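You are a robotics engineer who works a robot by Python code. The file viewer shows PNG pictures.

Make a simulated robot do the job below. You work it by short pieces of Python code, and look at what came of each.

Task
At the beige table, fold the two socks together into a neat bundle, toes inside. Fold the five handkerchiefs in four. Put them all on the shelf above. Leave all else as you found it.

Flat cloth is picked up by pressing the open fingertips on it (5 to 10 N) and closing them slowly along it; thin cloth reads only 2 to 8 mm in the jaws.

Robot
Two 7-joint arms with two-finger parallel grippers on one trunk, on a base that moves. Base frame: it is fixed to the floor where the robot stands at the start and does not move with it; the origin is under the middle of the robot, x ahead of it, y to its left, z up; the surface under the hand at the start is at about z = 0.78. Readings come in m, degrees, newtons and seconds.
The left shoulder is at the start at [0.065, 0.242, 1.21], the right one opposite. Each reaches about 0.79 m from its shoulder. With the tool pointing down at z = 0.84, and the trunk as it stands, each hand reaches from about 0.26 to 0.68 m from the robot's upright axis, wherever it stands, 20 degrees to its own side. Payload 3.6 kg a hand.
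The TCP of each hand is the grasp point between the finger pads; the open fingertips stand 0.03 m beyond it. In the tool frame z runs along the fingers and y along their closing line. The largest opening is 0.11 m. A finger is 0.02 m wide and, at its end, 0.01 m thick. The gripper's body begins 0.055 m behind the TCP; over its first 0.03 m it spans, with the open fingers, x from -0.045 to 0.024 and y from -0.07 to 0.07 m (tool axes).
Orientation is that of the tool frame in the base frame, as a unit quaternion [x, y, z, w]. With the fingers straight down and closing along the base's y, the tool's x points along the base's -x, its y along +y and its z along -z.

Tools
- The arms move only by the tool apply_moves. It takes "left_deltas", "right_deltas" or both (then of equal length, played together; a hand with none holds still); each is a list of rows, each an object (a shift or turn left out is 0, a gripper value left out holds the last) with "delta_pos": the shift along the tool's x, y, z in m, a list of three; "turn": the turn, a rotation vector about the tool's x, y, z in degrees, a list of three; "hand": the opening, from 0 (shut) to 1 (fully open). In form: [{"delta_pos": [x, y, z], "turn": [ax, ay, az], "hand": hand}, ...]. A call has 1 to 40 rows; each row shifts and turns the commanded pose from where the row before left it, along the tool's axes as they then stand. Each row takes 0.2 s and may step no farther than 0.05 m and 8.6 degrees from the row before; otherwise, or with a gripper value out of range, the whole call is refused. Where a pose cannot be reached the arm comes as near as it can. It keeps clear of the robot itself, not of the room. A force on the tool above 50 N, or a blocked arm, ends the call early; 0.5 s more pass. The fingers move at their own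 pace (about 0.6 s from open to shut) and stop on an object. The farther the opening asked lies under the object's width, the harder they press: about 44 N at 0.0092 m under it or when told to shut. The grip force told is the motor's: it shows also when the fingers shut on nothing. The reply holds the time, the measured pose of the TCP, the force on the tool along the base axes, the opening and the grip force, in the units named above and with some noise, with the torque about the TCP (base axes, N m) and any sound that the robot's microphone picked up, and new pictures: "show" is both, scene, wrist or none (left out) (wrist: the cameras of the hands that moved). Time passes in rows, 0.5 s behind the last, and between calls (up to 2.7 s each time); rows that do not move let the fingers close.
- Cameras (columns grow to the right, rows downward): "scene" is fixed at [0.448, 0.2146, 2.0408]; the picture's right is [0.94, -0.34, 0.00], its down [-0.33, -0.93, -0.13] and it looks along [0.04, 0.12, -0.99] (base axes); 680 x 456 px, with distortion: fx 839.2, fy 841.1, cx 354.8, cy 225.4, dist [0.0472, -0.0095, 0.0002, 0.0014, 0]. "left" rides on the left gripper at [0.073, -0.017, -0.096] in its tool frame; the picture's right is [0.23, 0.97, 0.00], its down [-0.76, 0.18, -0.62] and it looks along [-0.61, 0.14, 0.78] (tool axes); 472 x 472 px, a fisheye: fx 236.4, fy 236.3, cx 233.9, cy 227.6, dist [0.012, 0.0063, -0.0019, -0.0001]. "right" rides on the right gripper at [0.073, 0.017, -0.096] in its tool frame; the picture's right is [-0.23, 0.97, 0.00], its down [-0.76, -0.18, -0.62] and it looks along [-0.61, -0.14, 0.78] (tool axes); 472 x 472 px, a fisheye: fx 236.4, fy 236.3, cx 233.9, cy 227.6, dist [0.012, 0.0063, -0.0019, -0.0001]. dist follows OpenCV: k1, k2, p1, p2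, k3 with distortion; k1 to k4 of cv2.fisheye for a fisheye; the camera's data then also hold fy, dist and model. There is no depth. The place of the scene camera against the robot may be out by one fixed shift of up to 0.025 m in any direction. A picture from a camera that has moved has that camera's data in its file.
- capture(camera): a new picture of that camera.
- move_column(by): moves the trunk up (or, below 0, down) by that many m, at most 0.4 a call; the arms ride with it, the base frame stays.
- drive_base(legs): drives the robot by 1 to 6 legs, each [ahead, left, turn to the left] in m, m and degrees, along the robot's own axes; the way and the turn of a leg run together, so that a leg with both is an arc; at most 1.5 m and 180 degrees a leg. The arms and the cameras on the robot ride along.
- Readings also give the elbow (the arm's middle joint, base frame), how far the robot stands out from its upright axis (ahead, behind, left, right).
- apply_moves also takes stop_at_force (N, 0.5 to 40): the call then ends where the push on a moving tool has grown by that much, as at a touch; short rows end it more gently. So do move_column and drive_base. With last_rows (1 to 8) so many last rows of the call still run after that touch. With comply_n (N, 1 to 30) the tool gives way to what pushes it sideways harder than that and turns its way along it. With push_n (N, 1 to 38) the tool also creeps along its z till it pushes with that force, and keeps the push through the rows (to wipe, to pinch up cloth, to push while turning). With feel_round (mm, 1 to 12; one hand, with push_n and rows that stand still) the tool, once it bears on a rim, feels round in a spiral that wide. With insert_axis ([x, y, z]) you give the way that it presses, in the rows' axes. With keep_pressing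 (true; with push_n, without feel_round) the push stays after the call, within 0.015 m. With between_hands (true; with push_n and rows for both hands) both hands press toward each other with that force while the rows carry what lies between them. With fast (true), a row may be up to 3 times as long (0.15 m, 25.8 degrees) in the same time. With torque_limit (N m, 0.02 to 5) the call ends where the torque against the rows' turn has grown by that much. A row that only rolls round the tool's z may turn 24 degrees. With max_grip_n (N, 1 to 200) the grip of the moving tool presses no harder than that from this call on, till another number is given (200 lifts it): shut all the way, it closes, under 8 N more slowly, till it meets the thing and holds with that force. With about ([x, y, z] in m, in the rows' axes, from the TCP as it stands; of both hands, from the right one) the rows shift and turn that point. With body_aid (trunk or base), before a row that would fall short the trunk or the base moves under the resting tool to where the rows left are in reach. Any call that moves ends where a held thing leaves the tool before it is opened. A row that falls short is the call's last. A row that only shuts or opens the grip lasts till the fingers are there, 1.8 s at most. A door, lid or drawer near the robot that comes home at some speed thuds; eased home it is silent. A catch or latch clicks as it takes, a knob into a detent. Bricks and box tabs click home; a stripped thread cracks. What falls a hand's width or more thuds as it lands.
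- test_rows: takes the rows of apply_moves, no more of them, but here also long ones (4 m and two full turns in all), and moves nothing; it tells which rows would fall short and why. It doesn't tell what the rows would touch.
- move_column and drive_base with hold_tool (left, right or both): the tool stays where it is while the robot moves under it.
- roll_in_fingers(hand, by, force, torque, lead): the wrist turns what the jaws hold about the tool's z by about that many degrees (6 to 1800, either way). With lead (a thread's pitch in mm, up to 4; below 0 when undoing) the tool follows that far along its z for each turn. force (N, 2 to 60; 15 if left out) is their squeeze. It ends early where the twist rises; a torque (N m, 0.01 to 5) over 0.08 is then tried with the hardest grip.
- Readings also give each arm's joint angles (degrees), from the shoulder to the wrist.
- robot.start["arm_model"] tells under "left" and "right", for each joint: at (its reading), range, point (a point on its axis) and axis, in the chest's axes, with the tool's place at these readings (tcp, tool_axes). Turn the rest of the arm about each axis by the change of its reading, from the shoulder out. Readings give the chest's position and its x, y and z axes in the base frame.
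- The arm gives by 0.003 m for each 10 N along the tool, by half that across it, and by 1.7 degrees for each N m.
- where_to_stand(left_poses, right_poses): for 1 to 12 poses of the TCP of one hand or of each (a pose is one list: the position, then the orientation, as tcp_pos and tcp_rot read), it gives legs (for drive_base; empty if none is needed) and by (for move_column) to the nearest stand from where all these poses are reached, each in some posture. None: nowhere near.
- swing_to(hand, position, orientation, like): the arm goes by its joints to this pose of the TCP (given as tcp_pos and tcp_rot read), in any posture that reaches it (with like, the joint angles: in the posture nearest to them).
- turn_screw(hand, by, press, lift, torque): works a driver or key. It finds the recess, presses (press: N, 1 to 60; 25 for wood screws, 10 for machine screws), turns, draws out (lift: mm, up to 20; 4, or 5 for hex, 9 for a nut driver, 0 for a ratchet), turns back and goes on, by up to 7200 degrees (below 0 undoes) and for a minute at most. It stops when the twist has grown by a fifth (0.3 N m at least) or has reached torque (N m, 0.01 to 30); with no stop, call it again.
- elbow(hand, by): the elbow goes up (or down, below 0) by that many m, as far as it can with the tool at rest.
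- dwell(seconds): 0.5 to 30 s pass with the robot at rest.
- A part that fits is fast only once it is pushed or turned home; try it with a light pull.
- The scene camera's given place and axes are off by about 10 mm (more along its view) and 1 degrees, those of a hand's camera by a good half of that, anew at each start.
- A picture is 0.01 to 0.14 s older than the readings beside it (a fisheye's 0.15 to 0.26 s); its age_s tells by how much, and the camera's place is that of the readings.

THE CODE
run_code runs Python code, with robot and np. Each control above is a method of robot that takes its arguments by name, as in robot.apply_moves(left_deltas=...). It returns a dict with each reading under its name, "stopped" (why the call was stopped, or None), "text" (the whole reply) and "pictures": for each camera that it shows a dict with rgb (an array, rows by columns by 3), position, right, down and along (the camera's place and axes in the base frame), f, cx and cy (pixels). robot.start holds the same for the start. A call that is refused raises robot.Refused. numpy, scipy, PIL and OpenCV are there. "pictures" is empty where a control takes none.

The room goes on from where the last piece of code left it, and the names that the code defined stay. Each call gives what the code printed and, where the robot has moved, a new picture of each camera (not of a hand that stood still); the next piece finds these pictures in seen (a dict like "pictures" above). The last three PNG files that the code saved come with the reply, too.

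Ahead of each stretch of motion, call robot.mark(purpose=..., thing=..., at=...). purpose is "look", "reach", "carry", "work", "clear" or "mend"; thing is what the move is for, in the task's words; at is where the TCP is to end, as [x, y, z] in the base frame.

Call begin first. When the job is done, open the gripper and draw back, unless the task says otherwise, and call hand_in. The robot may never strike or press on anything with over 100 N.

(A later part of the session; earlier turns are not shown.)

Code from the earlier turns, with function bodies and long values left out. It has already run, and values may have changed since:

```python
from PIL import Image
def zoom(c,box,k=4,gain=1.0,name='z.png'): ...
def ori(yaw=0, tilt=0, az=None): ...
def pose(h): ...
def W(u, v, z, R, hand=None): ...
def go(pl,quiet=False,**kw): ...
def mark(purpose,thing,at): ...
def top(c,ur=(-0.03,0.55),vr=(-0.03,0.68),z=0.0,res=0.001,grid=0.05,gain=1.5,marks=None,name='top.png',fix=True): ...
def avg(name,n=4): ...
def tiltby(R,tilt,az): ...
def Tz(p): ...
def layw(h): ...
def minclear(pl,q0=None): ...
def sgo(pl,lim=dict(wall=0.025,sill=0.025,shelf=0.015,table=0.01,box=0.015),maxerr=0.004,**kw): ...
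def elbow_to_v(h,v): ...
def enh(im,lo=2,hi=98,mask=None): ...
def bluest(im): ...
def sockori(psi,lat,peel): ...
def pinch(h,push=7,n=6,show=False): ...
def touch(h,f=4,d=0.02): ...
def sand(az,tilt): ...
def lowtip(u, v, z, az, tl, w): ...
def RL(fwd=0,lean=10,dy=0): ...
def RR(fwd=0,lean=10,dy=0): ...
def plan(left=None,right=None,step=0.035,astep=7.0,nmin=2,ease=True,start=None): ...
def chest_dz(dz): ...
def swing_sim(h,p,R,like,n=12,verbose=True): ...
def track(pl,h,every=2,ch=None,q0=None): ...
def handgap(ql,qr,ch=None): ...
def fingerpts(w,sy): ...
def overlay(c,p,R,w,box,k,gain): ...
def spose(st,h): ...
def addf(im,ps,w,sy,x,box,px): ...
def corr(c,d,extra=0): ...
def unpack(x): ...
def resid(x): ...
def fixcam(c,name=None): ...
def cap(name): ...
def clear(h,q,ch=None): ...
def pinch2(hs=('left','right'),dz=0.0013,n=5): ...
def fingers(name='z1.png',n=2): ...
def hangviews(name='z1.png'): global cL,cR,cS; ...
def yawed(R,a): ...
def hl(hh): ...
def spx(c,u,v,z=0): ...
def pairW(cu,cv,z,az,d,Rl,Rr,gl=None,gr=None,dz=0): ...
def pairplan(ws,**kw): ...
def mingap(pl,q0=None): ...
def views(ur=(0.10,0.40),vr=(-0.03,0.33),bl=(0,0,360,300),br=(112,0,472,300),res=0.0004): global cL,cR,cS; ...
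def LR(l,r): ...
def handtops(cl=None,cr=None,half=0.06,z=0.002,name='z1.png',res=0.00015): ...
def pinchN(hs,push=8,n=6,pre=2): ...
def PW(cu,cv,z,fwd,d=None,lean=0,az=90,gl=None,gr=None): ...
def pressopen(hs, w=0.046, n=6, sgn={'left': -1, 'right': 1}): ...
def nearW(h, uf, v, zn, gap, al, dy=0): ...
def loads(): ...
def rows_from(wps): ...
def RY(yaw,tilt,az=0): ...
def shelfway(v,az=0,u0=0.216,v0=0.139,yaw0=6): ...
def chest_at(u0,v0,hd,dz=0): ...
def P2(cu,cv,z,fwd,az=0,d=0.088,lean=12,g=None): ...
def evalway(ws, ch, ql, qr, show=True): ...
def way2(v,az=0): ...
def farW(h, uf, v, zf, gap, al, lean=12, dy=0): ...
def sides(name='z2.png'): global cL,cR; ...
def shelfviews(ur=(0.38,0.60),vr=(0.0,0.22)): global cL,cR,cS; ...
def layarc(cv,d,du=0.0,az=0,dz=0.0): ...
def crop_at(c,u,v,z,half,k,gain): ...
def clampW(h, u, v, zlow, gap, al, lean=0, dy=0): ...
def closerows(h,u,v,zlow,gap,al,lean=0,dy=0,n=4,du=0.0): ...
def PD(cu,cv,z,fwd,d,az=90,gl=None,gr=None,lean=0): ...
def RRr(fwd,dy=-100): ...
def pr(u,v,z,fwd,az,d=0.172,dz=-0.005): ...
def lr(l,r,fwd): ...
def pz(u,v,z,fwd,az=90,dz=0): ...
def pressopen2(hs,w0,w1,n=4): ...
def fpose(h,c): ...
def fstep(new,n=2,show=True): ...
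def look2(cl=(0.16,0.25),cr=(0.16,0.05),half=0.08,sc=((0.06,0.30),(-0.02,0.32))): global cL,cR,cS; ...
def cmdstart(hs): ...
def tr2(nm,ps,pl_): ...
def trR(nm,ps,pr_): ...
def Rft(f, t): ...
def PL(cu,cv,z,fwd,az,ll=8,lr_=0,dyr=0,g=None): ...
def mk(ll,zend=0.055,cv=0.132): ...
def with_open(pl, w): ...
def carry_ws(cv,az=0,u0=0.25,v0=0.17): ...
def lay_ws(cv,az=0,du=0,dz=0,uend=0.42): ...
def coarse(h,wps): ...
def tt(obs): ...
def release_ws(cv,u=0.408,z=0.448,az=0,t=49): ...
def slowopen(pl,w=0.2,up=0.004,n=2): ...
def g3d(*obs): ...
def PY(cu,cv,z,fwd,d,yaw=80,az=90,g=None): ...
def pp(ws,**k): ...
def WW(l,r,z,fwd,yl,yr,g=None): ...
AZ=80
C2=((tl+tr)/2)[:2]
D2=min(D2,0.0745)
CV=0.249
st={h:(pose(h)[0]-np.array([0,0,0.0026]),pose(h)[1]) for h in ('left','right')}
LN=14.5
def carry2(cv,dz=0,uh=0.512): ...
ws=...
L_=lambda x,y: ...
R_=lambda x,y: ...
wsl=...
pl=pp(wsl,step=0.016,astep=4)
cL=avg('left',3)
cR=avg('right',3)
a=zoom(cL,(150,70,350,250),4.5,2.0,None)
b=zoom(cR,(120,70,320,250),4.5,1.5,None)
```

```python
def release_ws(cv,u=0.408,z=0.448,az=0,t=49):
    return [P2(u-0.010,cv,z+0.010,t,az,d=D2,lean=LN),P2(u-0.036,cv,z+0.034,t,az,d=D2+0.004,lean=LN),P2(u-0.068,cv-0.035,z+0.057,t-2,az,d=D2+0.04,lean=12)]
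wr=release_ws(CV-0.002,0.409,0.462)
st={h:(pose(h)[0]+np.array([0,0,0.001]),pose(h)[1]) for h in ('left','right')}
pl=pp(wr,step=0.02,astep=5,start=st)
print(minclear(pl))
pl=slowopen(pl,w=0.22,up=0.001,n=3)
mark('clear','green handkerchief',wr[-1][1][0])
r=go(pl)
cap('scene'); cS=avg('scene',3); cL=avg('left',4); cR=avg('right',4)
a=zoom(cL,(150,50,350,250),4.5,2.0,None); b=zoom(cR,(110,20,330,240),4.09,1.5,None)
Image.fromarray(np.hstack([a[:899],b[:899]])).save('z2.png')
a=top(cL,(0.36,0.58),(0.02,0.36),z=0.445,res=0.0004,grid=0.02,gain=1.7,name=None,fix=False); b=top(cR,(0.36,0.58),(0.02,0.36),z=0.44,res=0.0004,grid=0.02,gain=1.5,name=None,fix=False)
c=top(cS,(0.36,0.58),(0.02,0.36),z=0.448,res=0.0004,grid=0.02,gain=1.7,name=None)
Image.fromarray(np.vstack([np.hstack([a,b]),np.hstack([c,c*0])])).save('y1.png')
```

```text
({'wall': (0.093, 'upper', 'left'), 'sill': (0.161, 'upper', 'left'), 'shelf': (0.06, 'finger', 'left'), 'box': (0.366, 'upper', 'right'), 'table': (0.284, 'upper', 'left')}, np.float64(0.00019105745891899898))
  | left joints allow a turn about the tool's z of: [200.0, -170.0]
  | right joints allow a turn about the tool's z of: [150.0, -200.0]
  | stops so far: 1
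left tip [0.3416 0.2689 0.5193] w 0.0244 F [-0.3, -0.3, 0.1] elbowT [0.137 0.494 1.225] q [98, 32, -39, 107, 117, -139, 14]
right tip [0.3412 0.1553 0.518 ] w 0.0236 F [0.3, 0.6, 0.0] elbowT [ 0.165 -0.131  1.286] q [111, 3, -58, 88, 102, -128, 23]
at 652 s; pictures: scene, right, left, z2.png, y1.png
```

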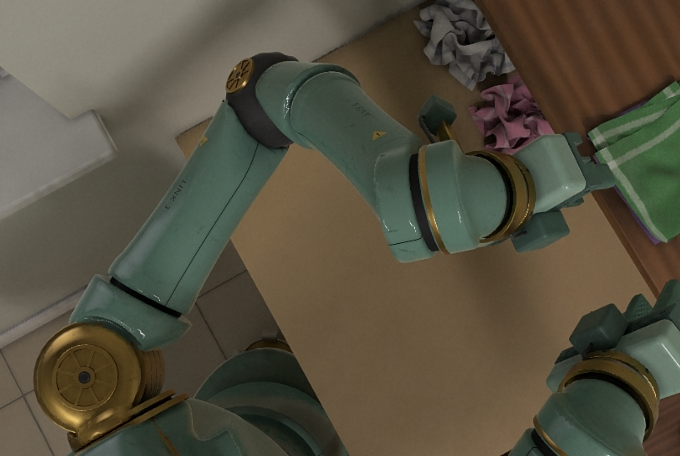

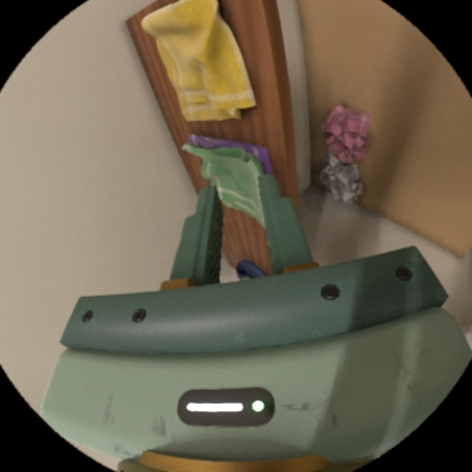

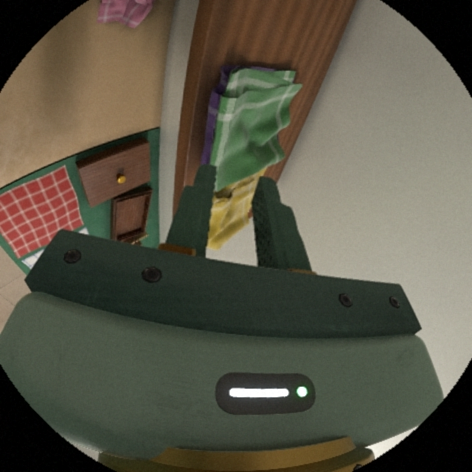

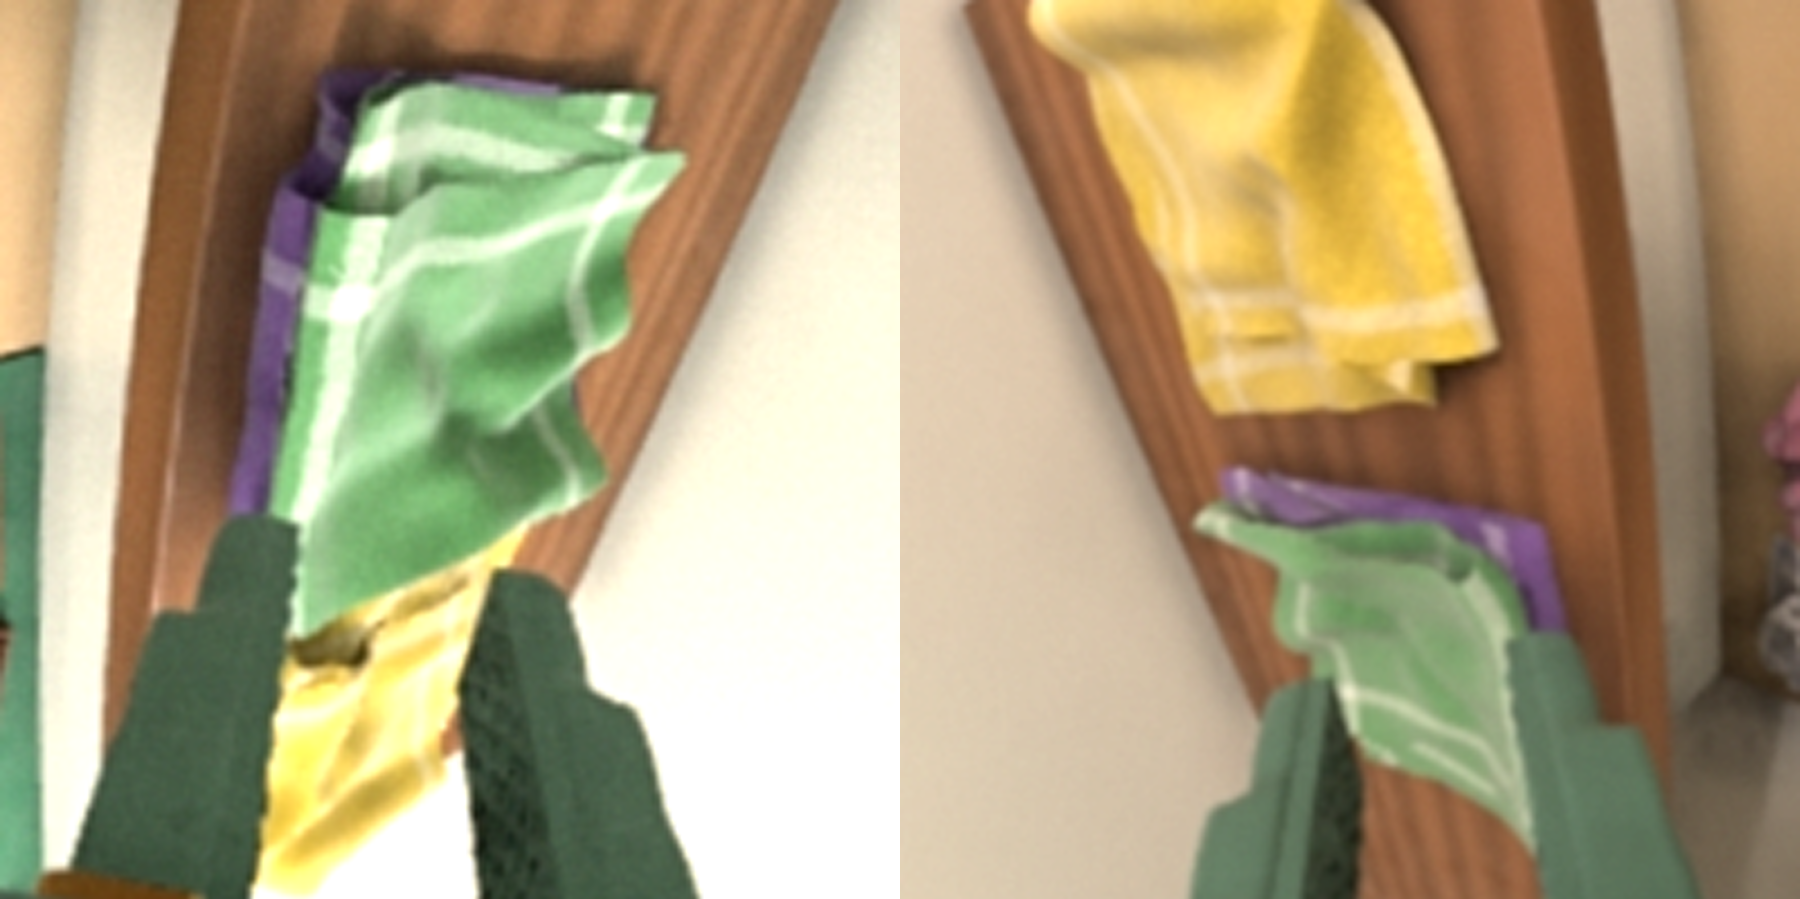

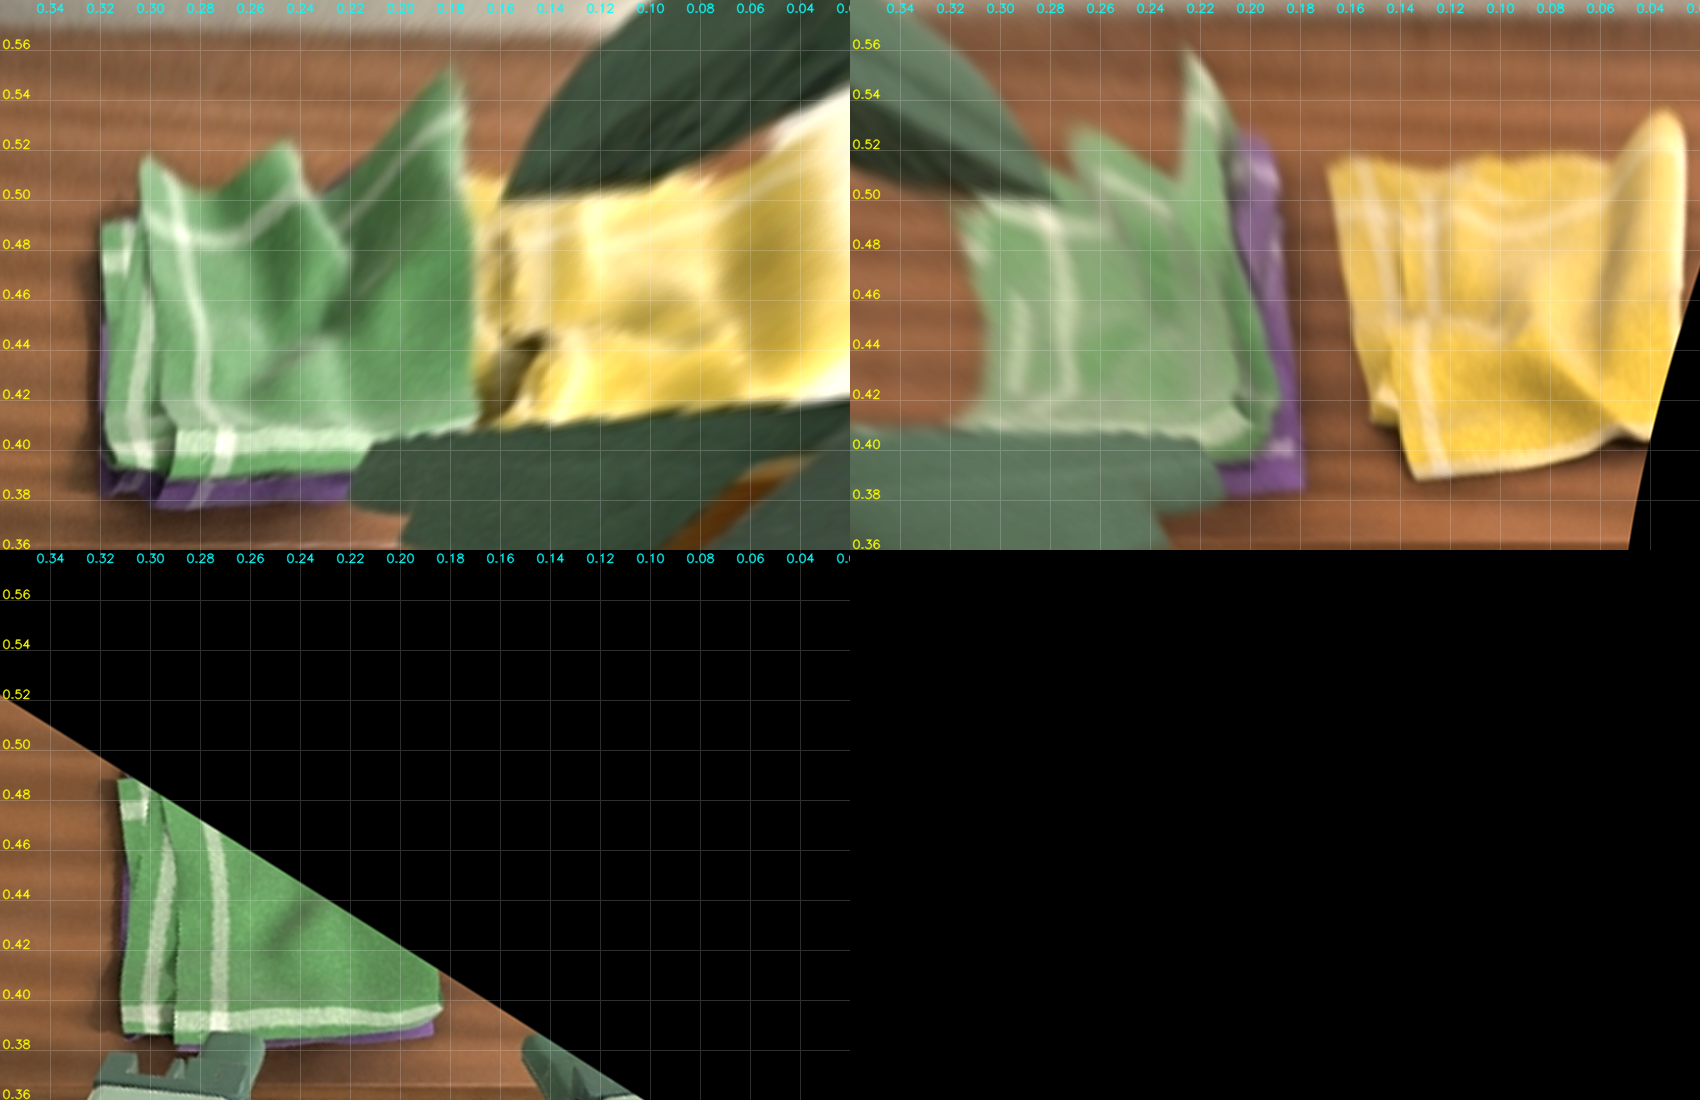

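```python
cR=avg('right',8); cL=avg('left',8)
a=zoom(cR,(130,0,270,130),7,1.4,None); b=zoom(cL,(190,150,290,260),8.3,1.5,None)
Image.fromarray(np.hstack([a[:910],b[:910]])).save('z2.png')
top(cR,(0.37,0.56),(0.0,0.20),z=0.435,res=0.0002,grid=0.01,gain=1.3,name='y1.png',fix=False); print(Tz(cR['position']),Tz(cL['position']))
```

```text
[0.25286129 0.05784478 0.58280698] [0.24886271 0.36077107 0.5845353 ]
at 652 s; pictures: z2.png, y1.png
```

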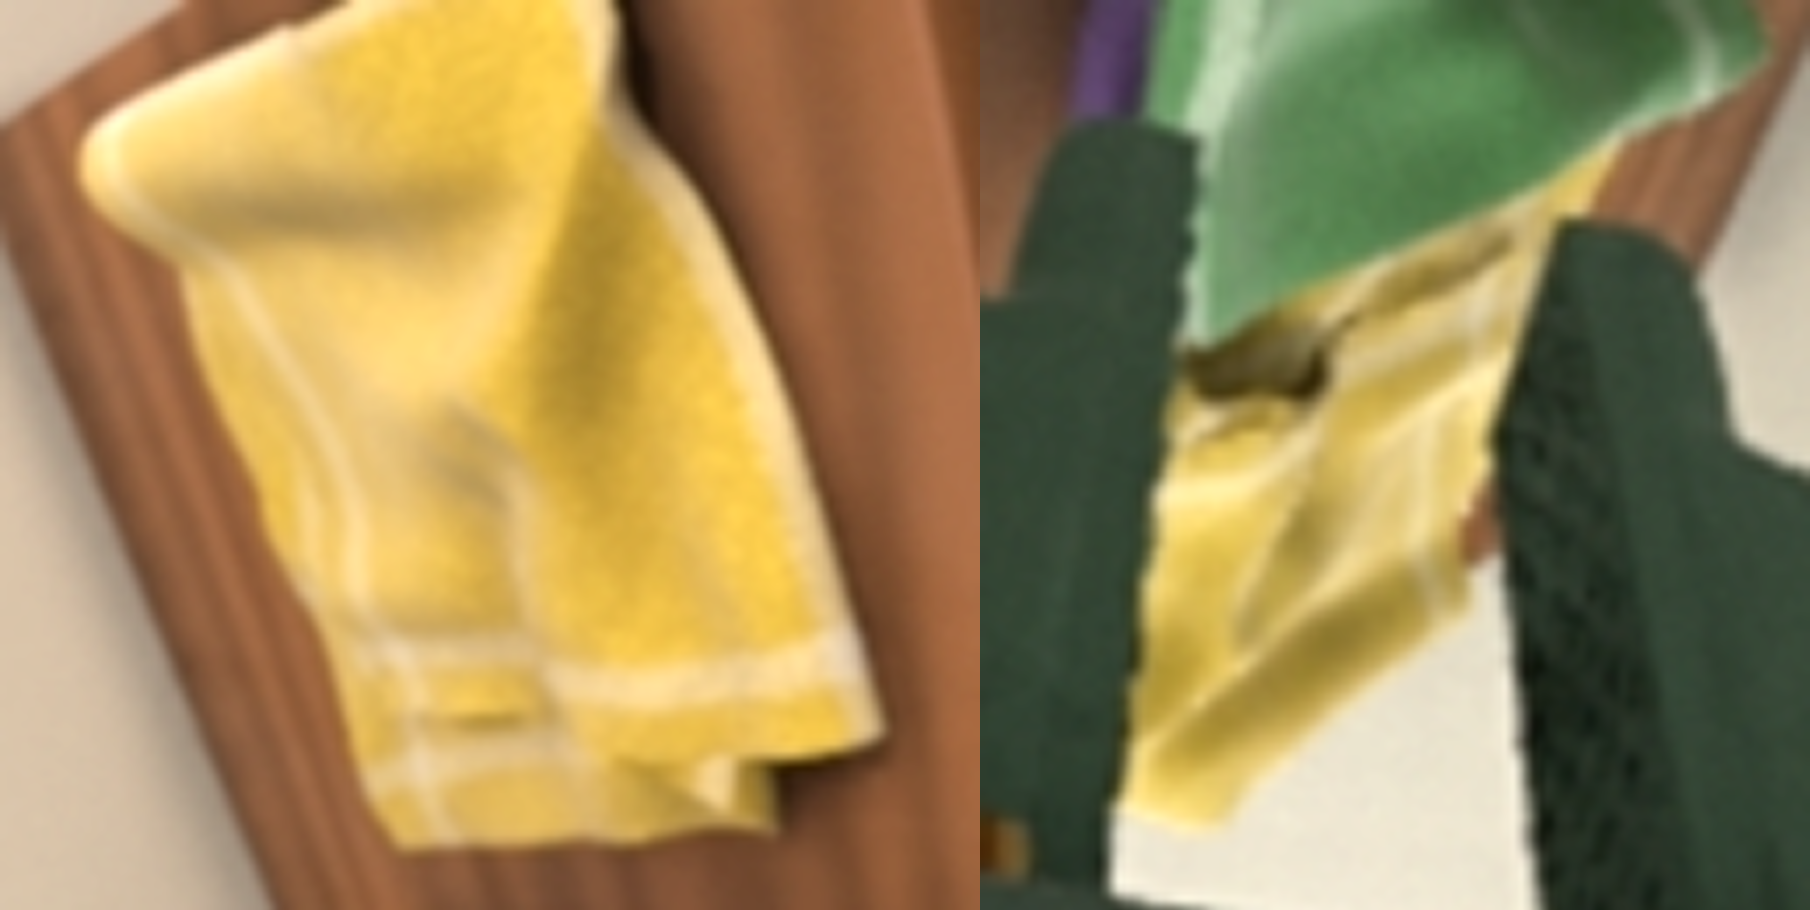

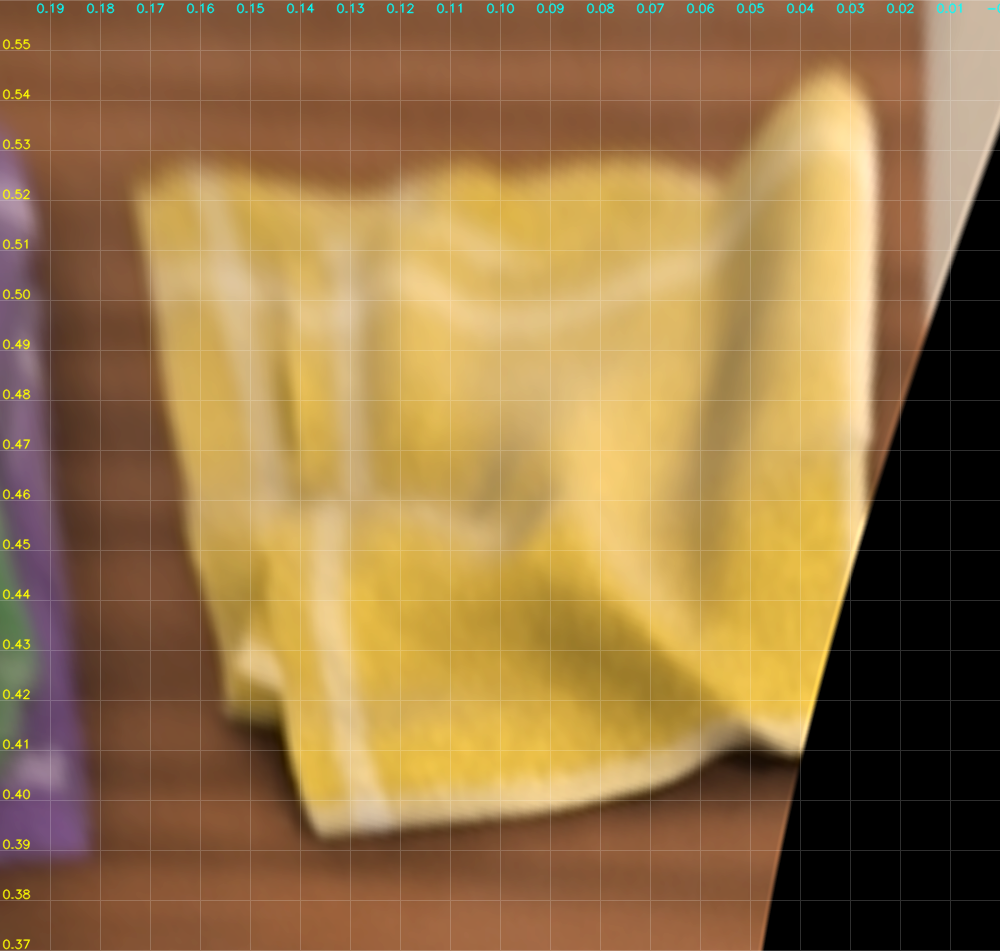

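```python
gB=0.034/0.11
wl=[W(0.295,0.25,0.48,RL(42,10,8)),W(0.275,0.245,0.35,tiltby(ori(-52,6),31,0)),W(0.30,0.275,0.19,tiltby(ori(-8,2),19,8)),W(0.375,0.318,0.075,ori(32,13,25),gB),W(0.418,0.333,0.03,ori(45,11,35),gB)]
wr_=[W(0.295,0.115,0.48,RR(42,12)),W(0.27,0.075,0.35,RR(32,12)),W(0.265,0.06,0.19,RR(16,8)),W(0.27,0.06,0.10,RR(6,4),gB),W(0.27,0.06,0.08,RR(3,3),gB)]
pl=plan(wl,wr_,step=0.045,astep=8.2)
print(len(pl['left']['rows']),minclear(pl),mingap(pl)); track(pl,'left',3)
for t in (6,9,12):
    print(t,minclear(plan(wl+[W(0.424,0.337,0.003,ori(45,t))],None)))
```

```text
21 ({'wall': (0.049, 'upper', 'left'), 'sill': (0.097, 'upper', 'left'), 'shelf': (0.057, 'fore', 'left'), 'box': (0.082, 'finger', 'right'), 'table': (0.106, 'body', 'left')}, np.float64(0.00018629936001806748)) (0.06, 'body', 'body')
0 [  98.   32.  -39.  107.  117. -139.   14.] [0.137 0.494 1.224] 0.177 0.086 0.0
3 [ 107.   36.  -57.  118.  126. -139.   42.] [0.123 0.509 1.258] 0.185 0.071 0.0
6 [  99.   40.  -62.  126.  119. -130.   64.] [0.118 0.525 1.219] 0.162 0.055 0.0
9 [  89.   42.  -67.  128.  107. -124.   82.] [0.113 0.531 1.174] 0.132 0.049 0.0
12 [  82.   41.  -72.  120.  101. -120.   96.] [0.109 0.529 1.14 ] 0.112 0.051 0.0
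15 [  75.   40.  -73.  108.   94. -114.  107.] [0.105 0.522 1.109] 0.098 0.058 0.0
18 [  71.   34.  -72.   88.   88. -106.  112.] [0.112 0.496 1.084] 0.102 0.084 0.0
21 [ 70.  24. -70.  60.  83. -96. 109.] [0.131 0.443 1.07 ] 0.135 0.137 0.0
6 ({'wall': (0.049, 'upper', 'left'), 'sill': (0.097, 'upper', 'left'), 'shelf': (0.057, 'fore', 'left'), 'box': (0.264, 'cam', 'left'), 'table': (0.083, 'body', 'left')}, np.float64(8.969677025484472e-05))
9 ({'wall': (0.049, 'upper', 'left'), 'sill': (0.097, 'upper', 'left'), 'shelf': (0.057, 'fore', 'left'), 'box': (0.259, 'cam', 'left'), 'table': (0.082, 'body', 'left')}, np.float64(7.58232852277489e-05))
12 ({'wall': (0.049, 'upper', 'left'), 'sill': (0.097, 'upper', 'left'), 'shelf': (0.057, 'fore', 'left'), 'box': (0.254, 'cam', 'left'), 'table': (0.081, 'body', 'left')}, np.float64(8.191001549702914e-05))
at 652 s; pictures: none, as the robot has not moved
```

```python
mark('reach','pink handkerchief',wl[-1][0])
r=sgo(pl)
cap('scene'); cS=avg('scene',3); cL=avg('left',4); cR=avg('right',3)
zoom(cL,(100,80,400,300),4.5,2.2,'z2.png')
a=top(cL,(0.38,0.58),(0.28,0.50),z=0.002,res=0.00025,grid=0.02,gain=2.2,name=None,fix=False)
b=top(cS,(0.38,0.58),(0.28,0.50),z=0.002,res=0.00025,grid=0.02,gain=2.0,name=None,fix=False)
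Image.fromarray(np.hstack([a,b])).save('y1.png')
```

```text
| left joints allow a turn about the tool's z of: [280.0, -60.0]
  | right joints allow a turn about the tool's z of: [160.0, -190.0]
  | stops so far: 1
left tip [0.4176 0.3333 0.0297] w 0.0331 F [0.3, 0.2, -0.2] elbowT [0.13  0.444 1.071] q [70, 24, -70, 60, 83, -96, 109]
right tip [0.2691 0.0613 0.0805] w 0.0327 F [-0.4, 0.1, 0.5] elbowT [ 0.133 -0.211  1.055] q [68, 18, -73, 94, 98, -115, 17]
at 657 s; pictures: scene, right, left, z2.png, y1.png
```

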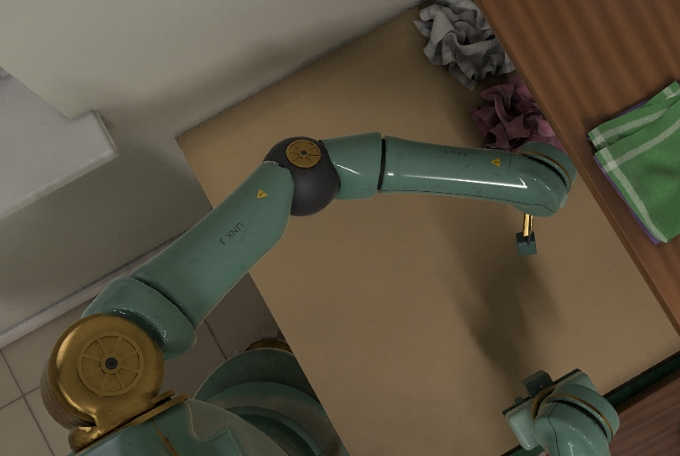

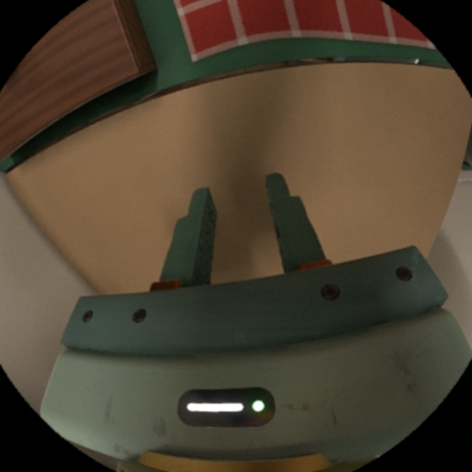

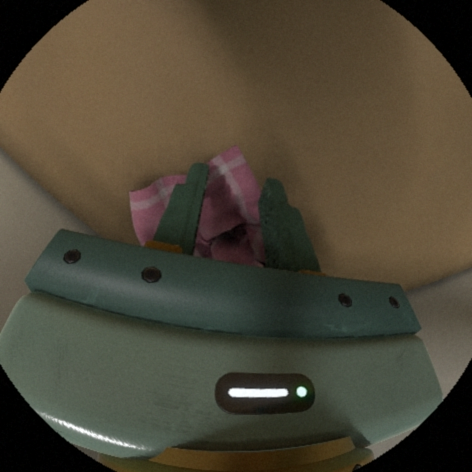

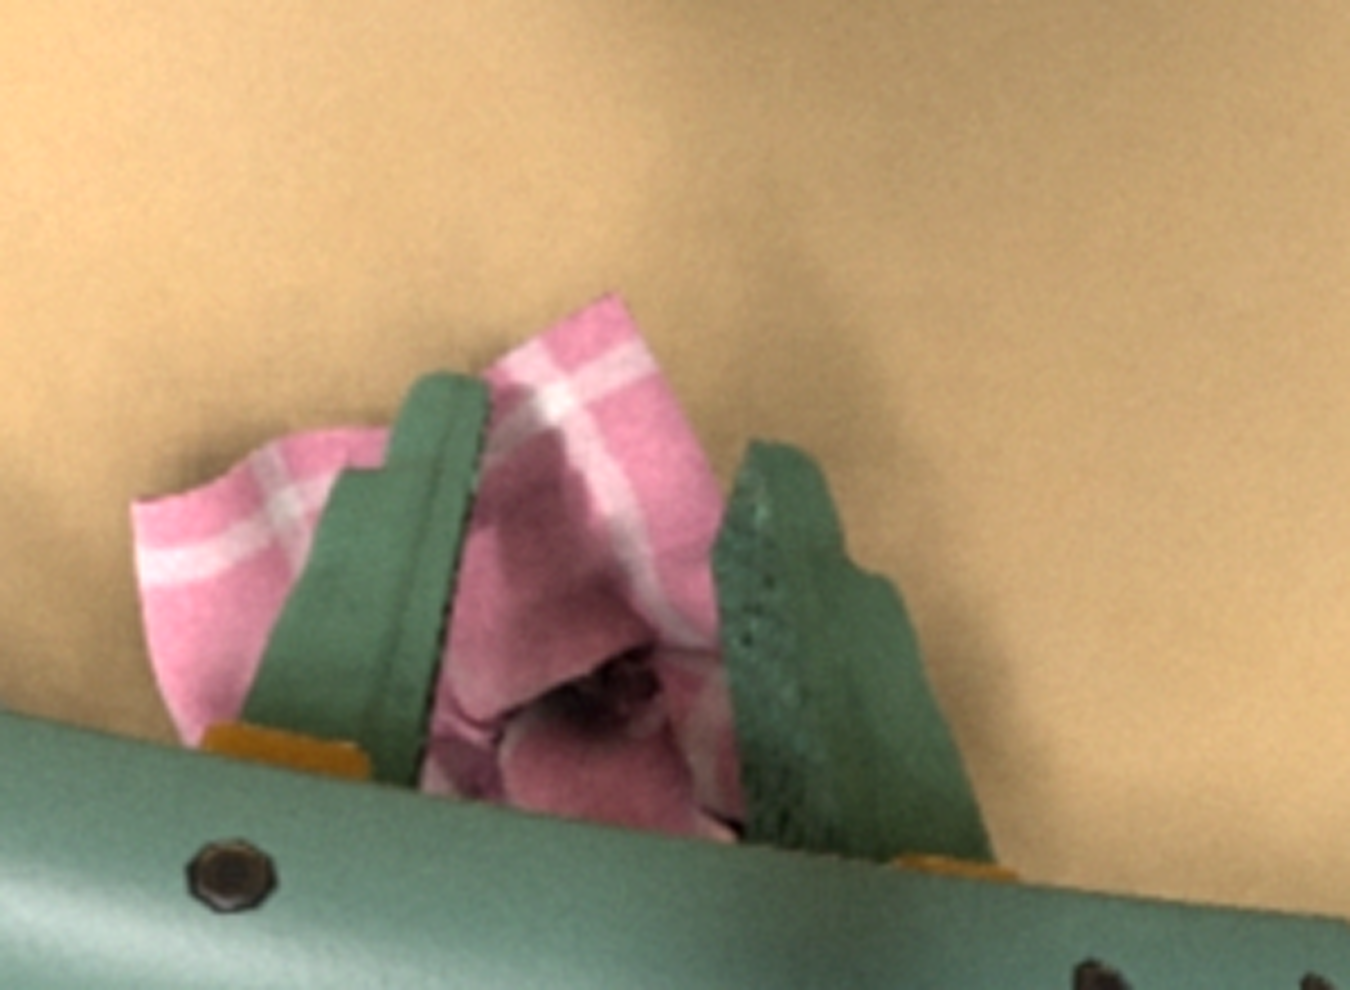

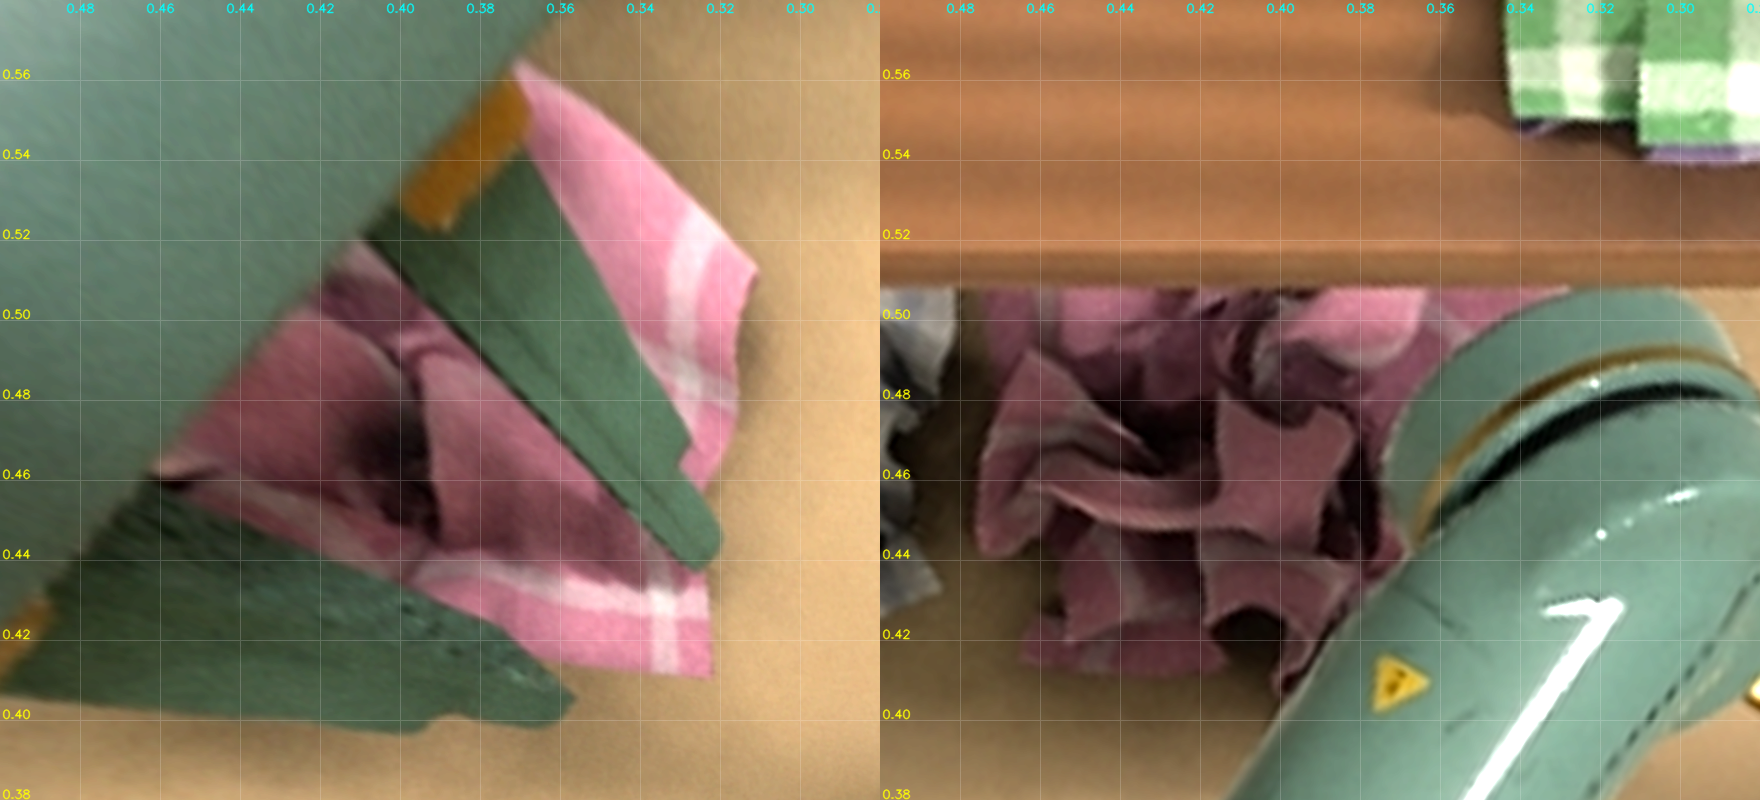

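```python
for t in (0,2,4):
    wl=[W(0.425,0.338,0.012,ori(45,t+3,30),gB),W(0.4285,0.3395,0.003,ori(45,t,40),gB)]
    pl=plan(wl,None,step=0.012,astep=6); print(t,minclear(pl)[1]); track(pl,'left',len(pl['left']['rows']))
    print(robot.test_rows(left_deltas=pl['left']['rows'])['text'][:200])
```

```text
0 0.00018634444611893071
0 [ 70.  24. -70.  60.  83. -95. 108.] [0.131 0.443 1.07 ] 0.136 0.137 0.0
4 [ 74.  11. -66.  26.  90. -91.  85.] [0.153 0.376 1.083] 0.181 0.204 0.0002
every row is in reach
2 0.00014851768149897759
0 [ 70.  24. -70.  60.  83. -95. 108.] [0.131 0.443 1.07 ] 0.136 0.137 0.0
4 [ 72.  13. -67.  32.  88. -91.  89.] [0.148 0.389 1.077] 0.173 0.191 0.0001
every row is in reach
4 0.0001141909151507822
0 [ 70.  24. -70.  60.  83. -95. 108.] [0.131 0.443 1.07 ] 0.136 0.137 0.0
4 [ 71.  15. -68.  37.  87. -91.  92.] [0.145 0.399 1.073] 0.167 0.181 0.0
every row is in reach
at 657 s; pictures: scene
```

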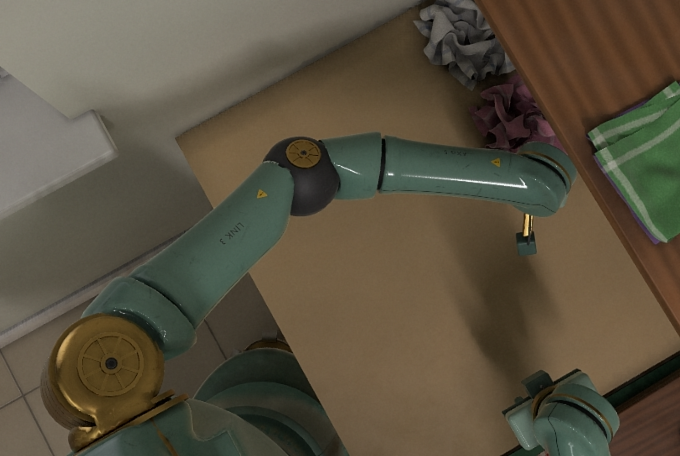

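```python
wl=[W(0.425,0.338,0.012,ori(45,6,35),gB),W(0.4285,0.3395,0.0035,ori(45,2.5),gB)]
pl=plan(wl,None,step=0.012,astep=6); print(minclear(pl))
mark('reach','pink handkerchief',wl[-1][0])
r=sgo(pl)
r=pinchN(['left'])
cL=avg('left',3); zoom(cL,(140,110,340,270),6,2.2,'z2.png')
```

```text
({'wall': (0.137, 'upper', 'left'), 'sill': (0.136, 'upper', 'left'), 'shelf': (0.104, 'fore', 'left'), 'box': (0.264, 'cam', 'left'), 'table': (0.085, 'body', 'left')}, np.float64(0.00015179499212110163))
  | left joints allow a turn about the tool's z of: [260.0, -80.0]
  | stops so far: 1
left tip [0.4285 0.3387 0.0033] w 0.0331 F [0.1, 0.0, 0.5] elbowT [0.147 0.393 1.076] q [72, 14, -67, 34, 88, -92, 90]
right tip [0.2692 0.0614 0.0807] w 0.0327 F [-0.3, 0.0, 0.3] elbowT [ 0.133 -0.211  1.055] q [68, 18, -73, 94, 98, -115, 17]
left pinch: w 0.001 grip 43.9 tip [0.4298 0.3384 0.0024] F [0.7, -0.3, 7.5] None
took 2.3
at 661 s; pictures: scene, left, z2.png
```

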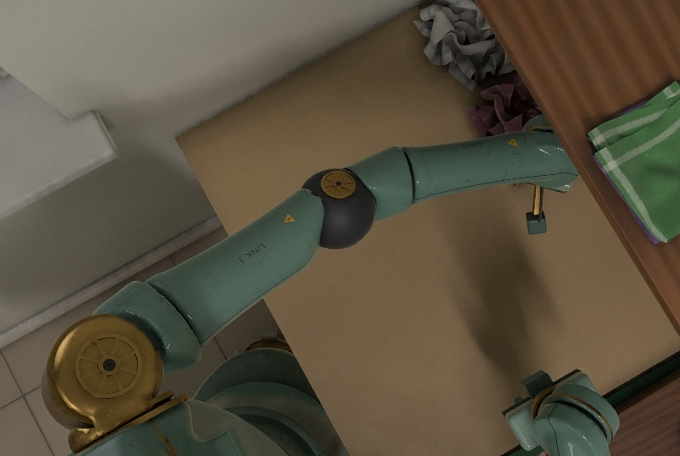

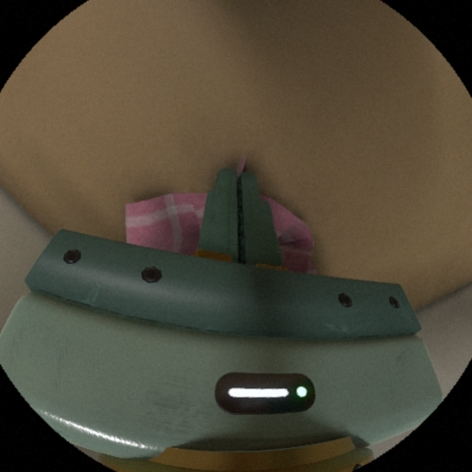

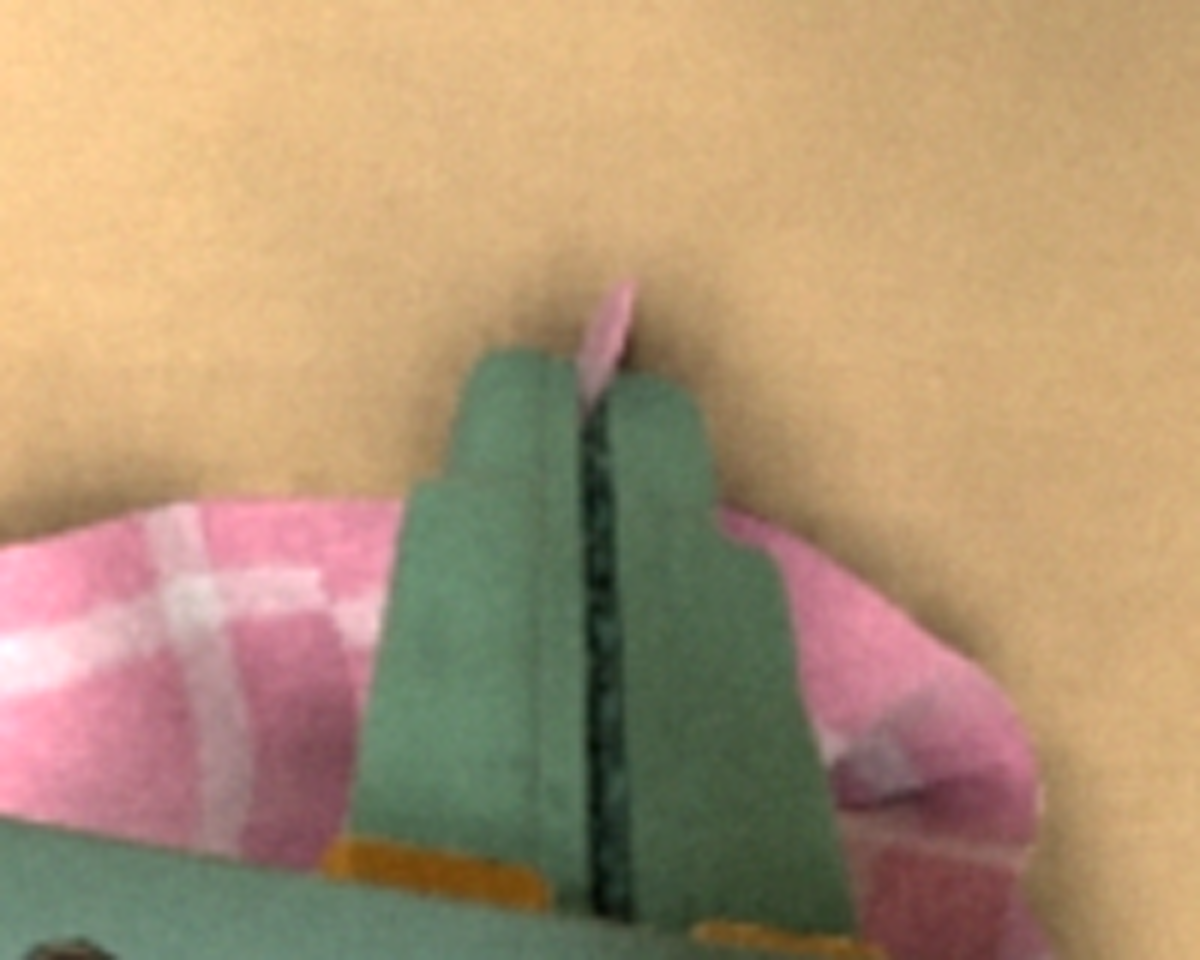

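```python
wl=[W(0.42,0.336,0.012,ori(44,4,30)),W(0.34,0.315,0.016,ori(34,3,20)),W(0.22,0.285,0.018,ori(18,0)),W(0.11,0.265,0.018,ori(5,0))]
st={'left':(pose('left')[0]-np.array([0,0,0.002]),pose('left')[1])}
pl=plan(wl,None,step=0.025,astep=6,start=st); print(len(pl['left']['rows']),minclear(pl),mingap(pl)); track(pl,'left',2)
```

```text
15 ({'wall': (0.035, 'upper', 'left'), 'sill': (0.013, 'upper', 'left'), 'shelf': (0.114, 'fore', 'left'), 'box': (0.247, 'body', 'left'), 'table': (0.081, 'body', 'left')}, np.float64(0.00018542916159168944)) (0.097, 'body', 'body')
0 [ 72.  13. -66.  32.  87. -90.  89.] [0.147 0.388 1.076] 0.173 0.192 0.0001
2 [ 69.  22. -67.  52.  88. -96. 100.] [0.131 0.433 1.065] 0.141 0.147 0.0001
4 [  65.   30.  -69.   72.   90. -100.  106.] [0.108 0.474 1.055] 0.104 0.106 0.0
6 [  62.   35.  -70.   87.   92. -103.  110.] [0.09  0.499 1.05 ] 0.081 0.081 0.0
8 [  60.   39.  -72.   98.   93. -105.  112.] [0.075 0.516 1.048] 0.062 0.064 0.0
10 [  58.   42.  -74.  108.   92. -106.  114.] [0.062 0.529 1.045] 0.044 0.051 0.0
12 [  56.   44.  -77.  118.   90. -108.  117.] [0.049 0.539 1.041] 0.028 0.041 0.0
14 [  54.   45.  -80.  126.   88. -109.  120.] [0.039 0.544 1.036] 0.016 0.036 0.0
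at 661 s; pictures: none, as the robot has not moved
```

```python
wl=[W(0.42,0.336,0.012,ori(44,4,30)),W(0.34,0.305,0.016,ori(34,3,20)),W(0.22,0.262,0.018,ori(18,3,130)),W(0.11,0.245,0.018,ori(3,9,135))]
pl=plan(wl,None,step=0.025,astep=6,start=st); print(len(pl['left']['rows']),minclear(pl),mingap(pl))
mark('work','pink handkerchief',wl[-1][0])
r=sgo(pl)
cap('scene');cS=avg('scene',4); cR=avg('right',4); cL=avg('left',2)
top(cS,(0.08,0.52),(0.08,0.52),z=0.005,res=0.0004,grid=0.02,gain=2.0,name='y1.png',fix=False)
```

```text
16 ({'wall': (0.074, 'upper', 'left'), 'sill': (0.068, 'upper', 'left'), 'shelf': (0.113, 'fore', 'left'), 'box': (0.221, 'body', 'left'), 'table': (0.081, 'body', 'left')}, np.float64(0.0001435883992467808)) (0.067, 'body', 'body')
  | left joints allow a turn about the tool's z of: [310.0, -40.0]
  | stops so far: 1
left tip [0.1089 0.244  0.0177] w 0.0009 F [0.3, 0.3, 0.4] elbowT [0.08  0.502 1.039] q [61, 36, -87, 120, 101, -118, 127]
right tip [0.2689 0.0614 0.0807] w 0.0327 F [0.3, -0.1, 0.5] elbowT [ 0.133 -0.211  1.055] q [68, 18, -73, 94, 98, -115, 17]
at 665 s; pictures: scene, left, y1.png
```

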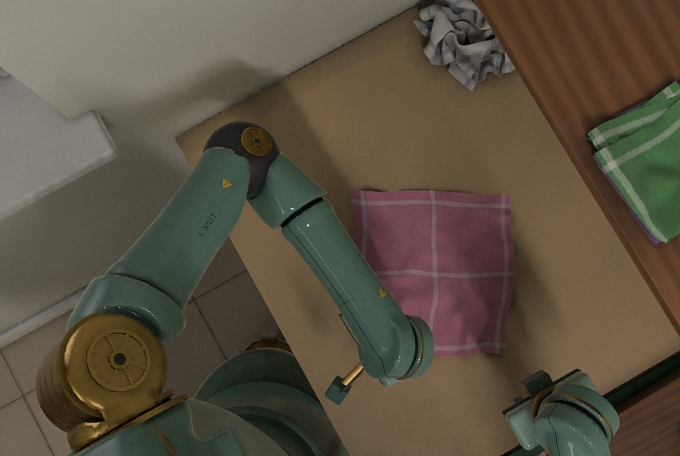

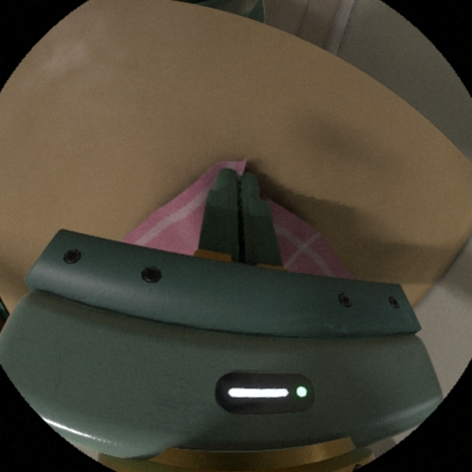

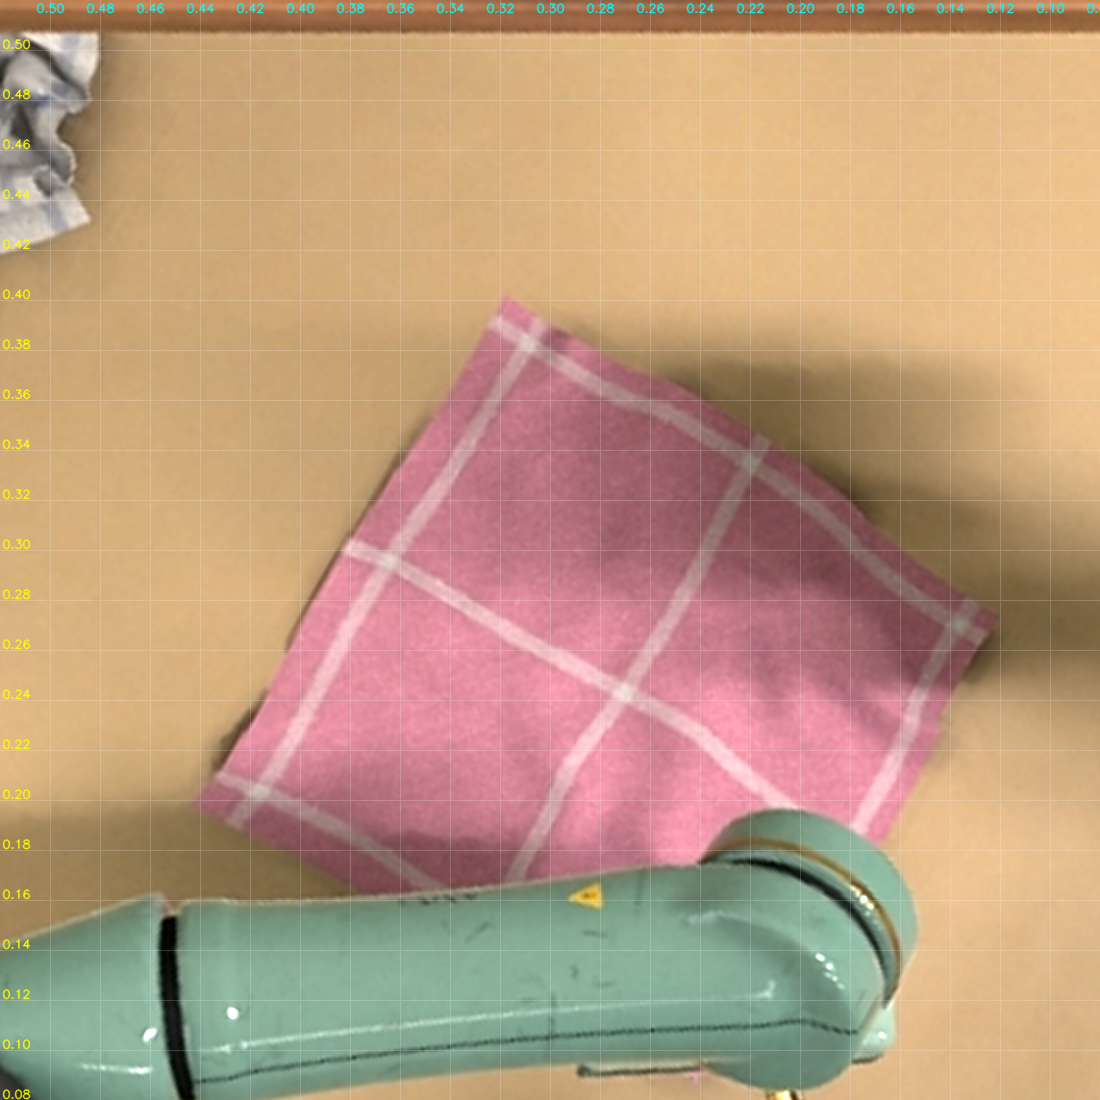

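```python
wr_=[W(0.267,0.115,0.05,ori(98,2,95),gB),W(0.266,0.141,0.016,ori(102,0),gB)]
pl=plan(None,wr_,step=0.025,astep=6); print(len(pl['right']['rows']),minclear(pl),mingap(pl))
mark('reach','pink handkerchief',wr_[-1][0])
r=sgo(pl)
cR=avg('right',4)
top(cR,(0.20,0.34),(0.08,0.22),z=0.002,res=0.0002,grid=0.01,gain=2.0,name='y1.png',fix=False)
```

```text
6 ({'wall': (0.451, 'body', 'right'), 'sill': (0.47, 'body', 'right'), 'shelf': (0.097, 'fore', 'right'), 'box': (0.083, 'finger', 'right'), 'table': (0.098, 'body', 'right')}, np.float64(0.00020811876840663729)) (0.009, 'body', 'body')
  | right joints allow a turn about the tool's z of: [170.0, -170.0]
  | stops so far: 1
left tip [0.1091 0.2441 0.0176] w 0.0009 F [0.0, 0.5, 0.1] elbowT [0.082 0.502 1.039] q [61, 36, -87, 120, 101, -118, 127]
right tip [0.2658 0.1408 0.016 ] w 0.0327 F [0.0, 0.1, 0.8] elbowT [ 0.129 -0.113  1.034] q [64, 0, -76, 70, 90, -110, 0]
at 666 s; pictures: scene, right, y1.png
```

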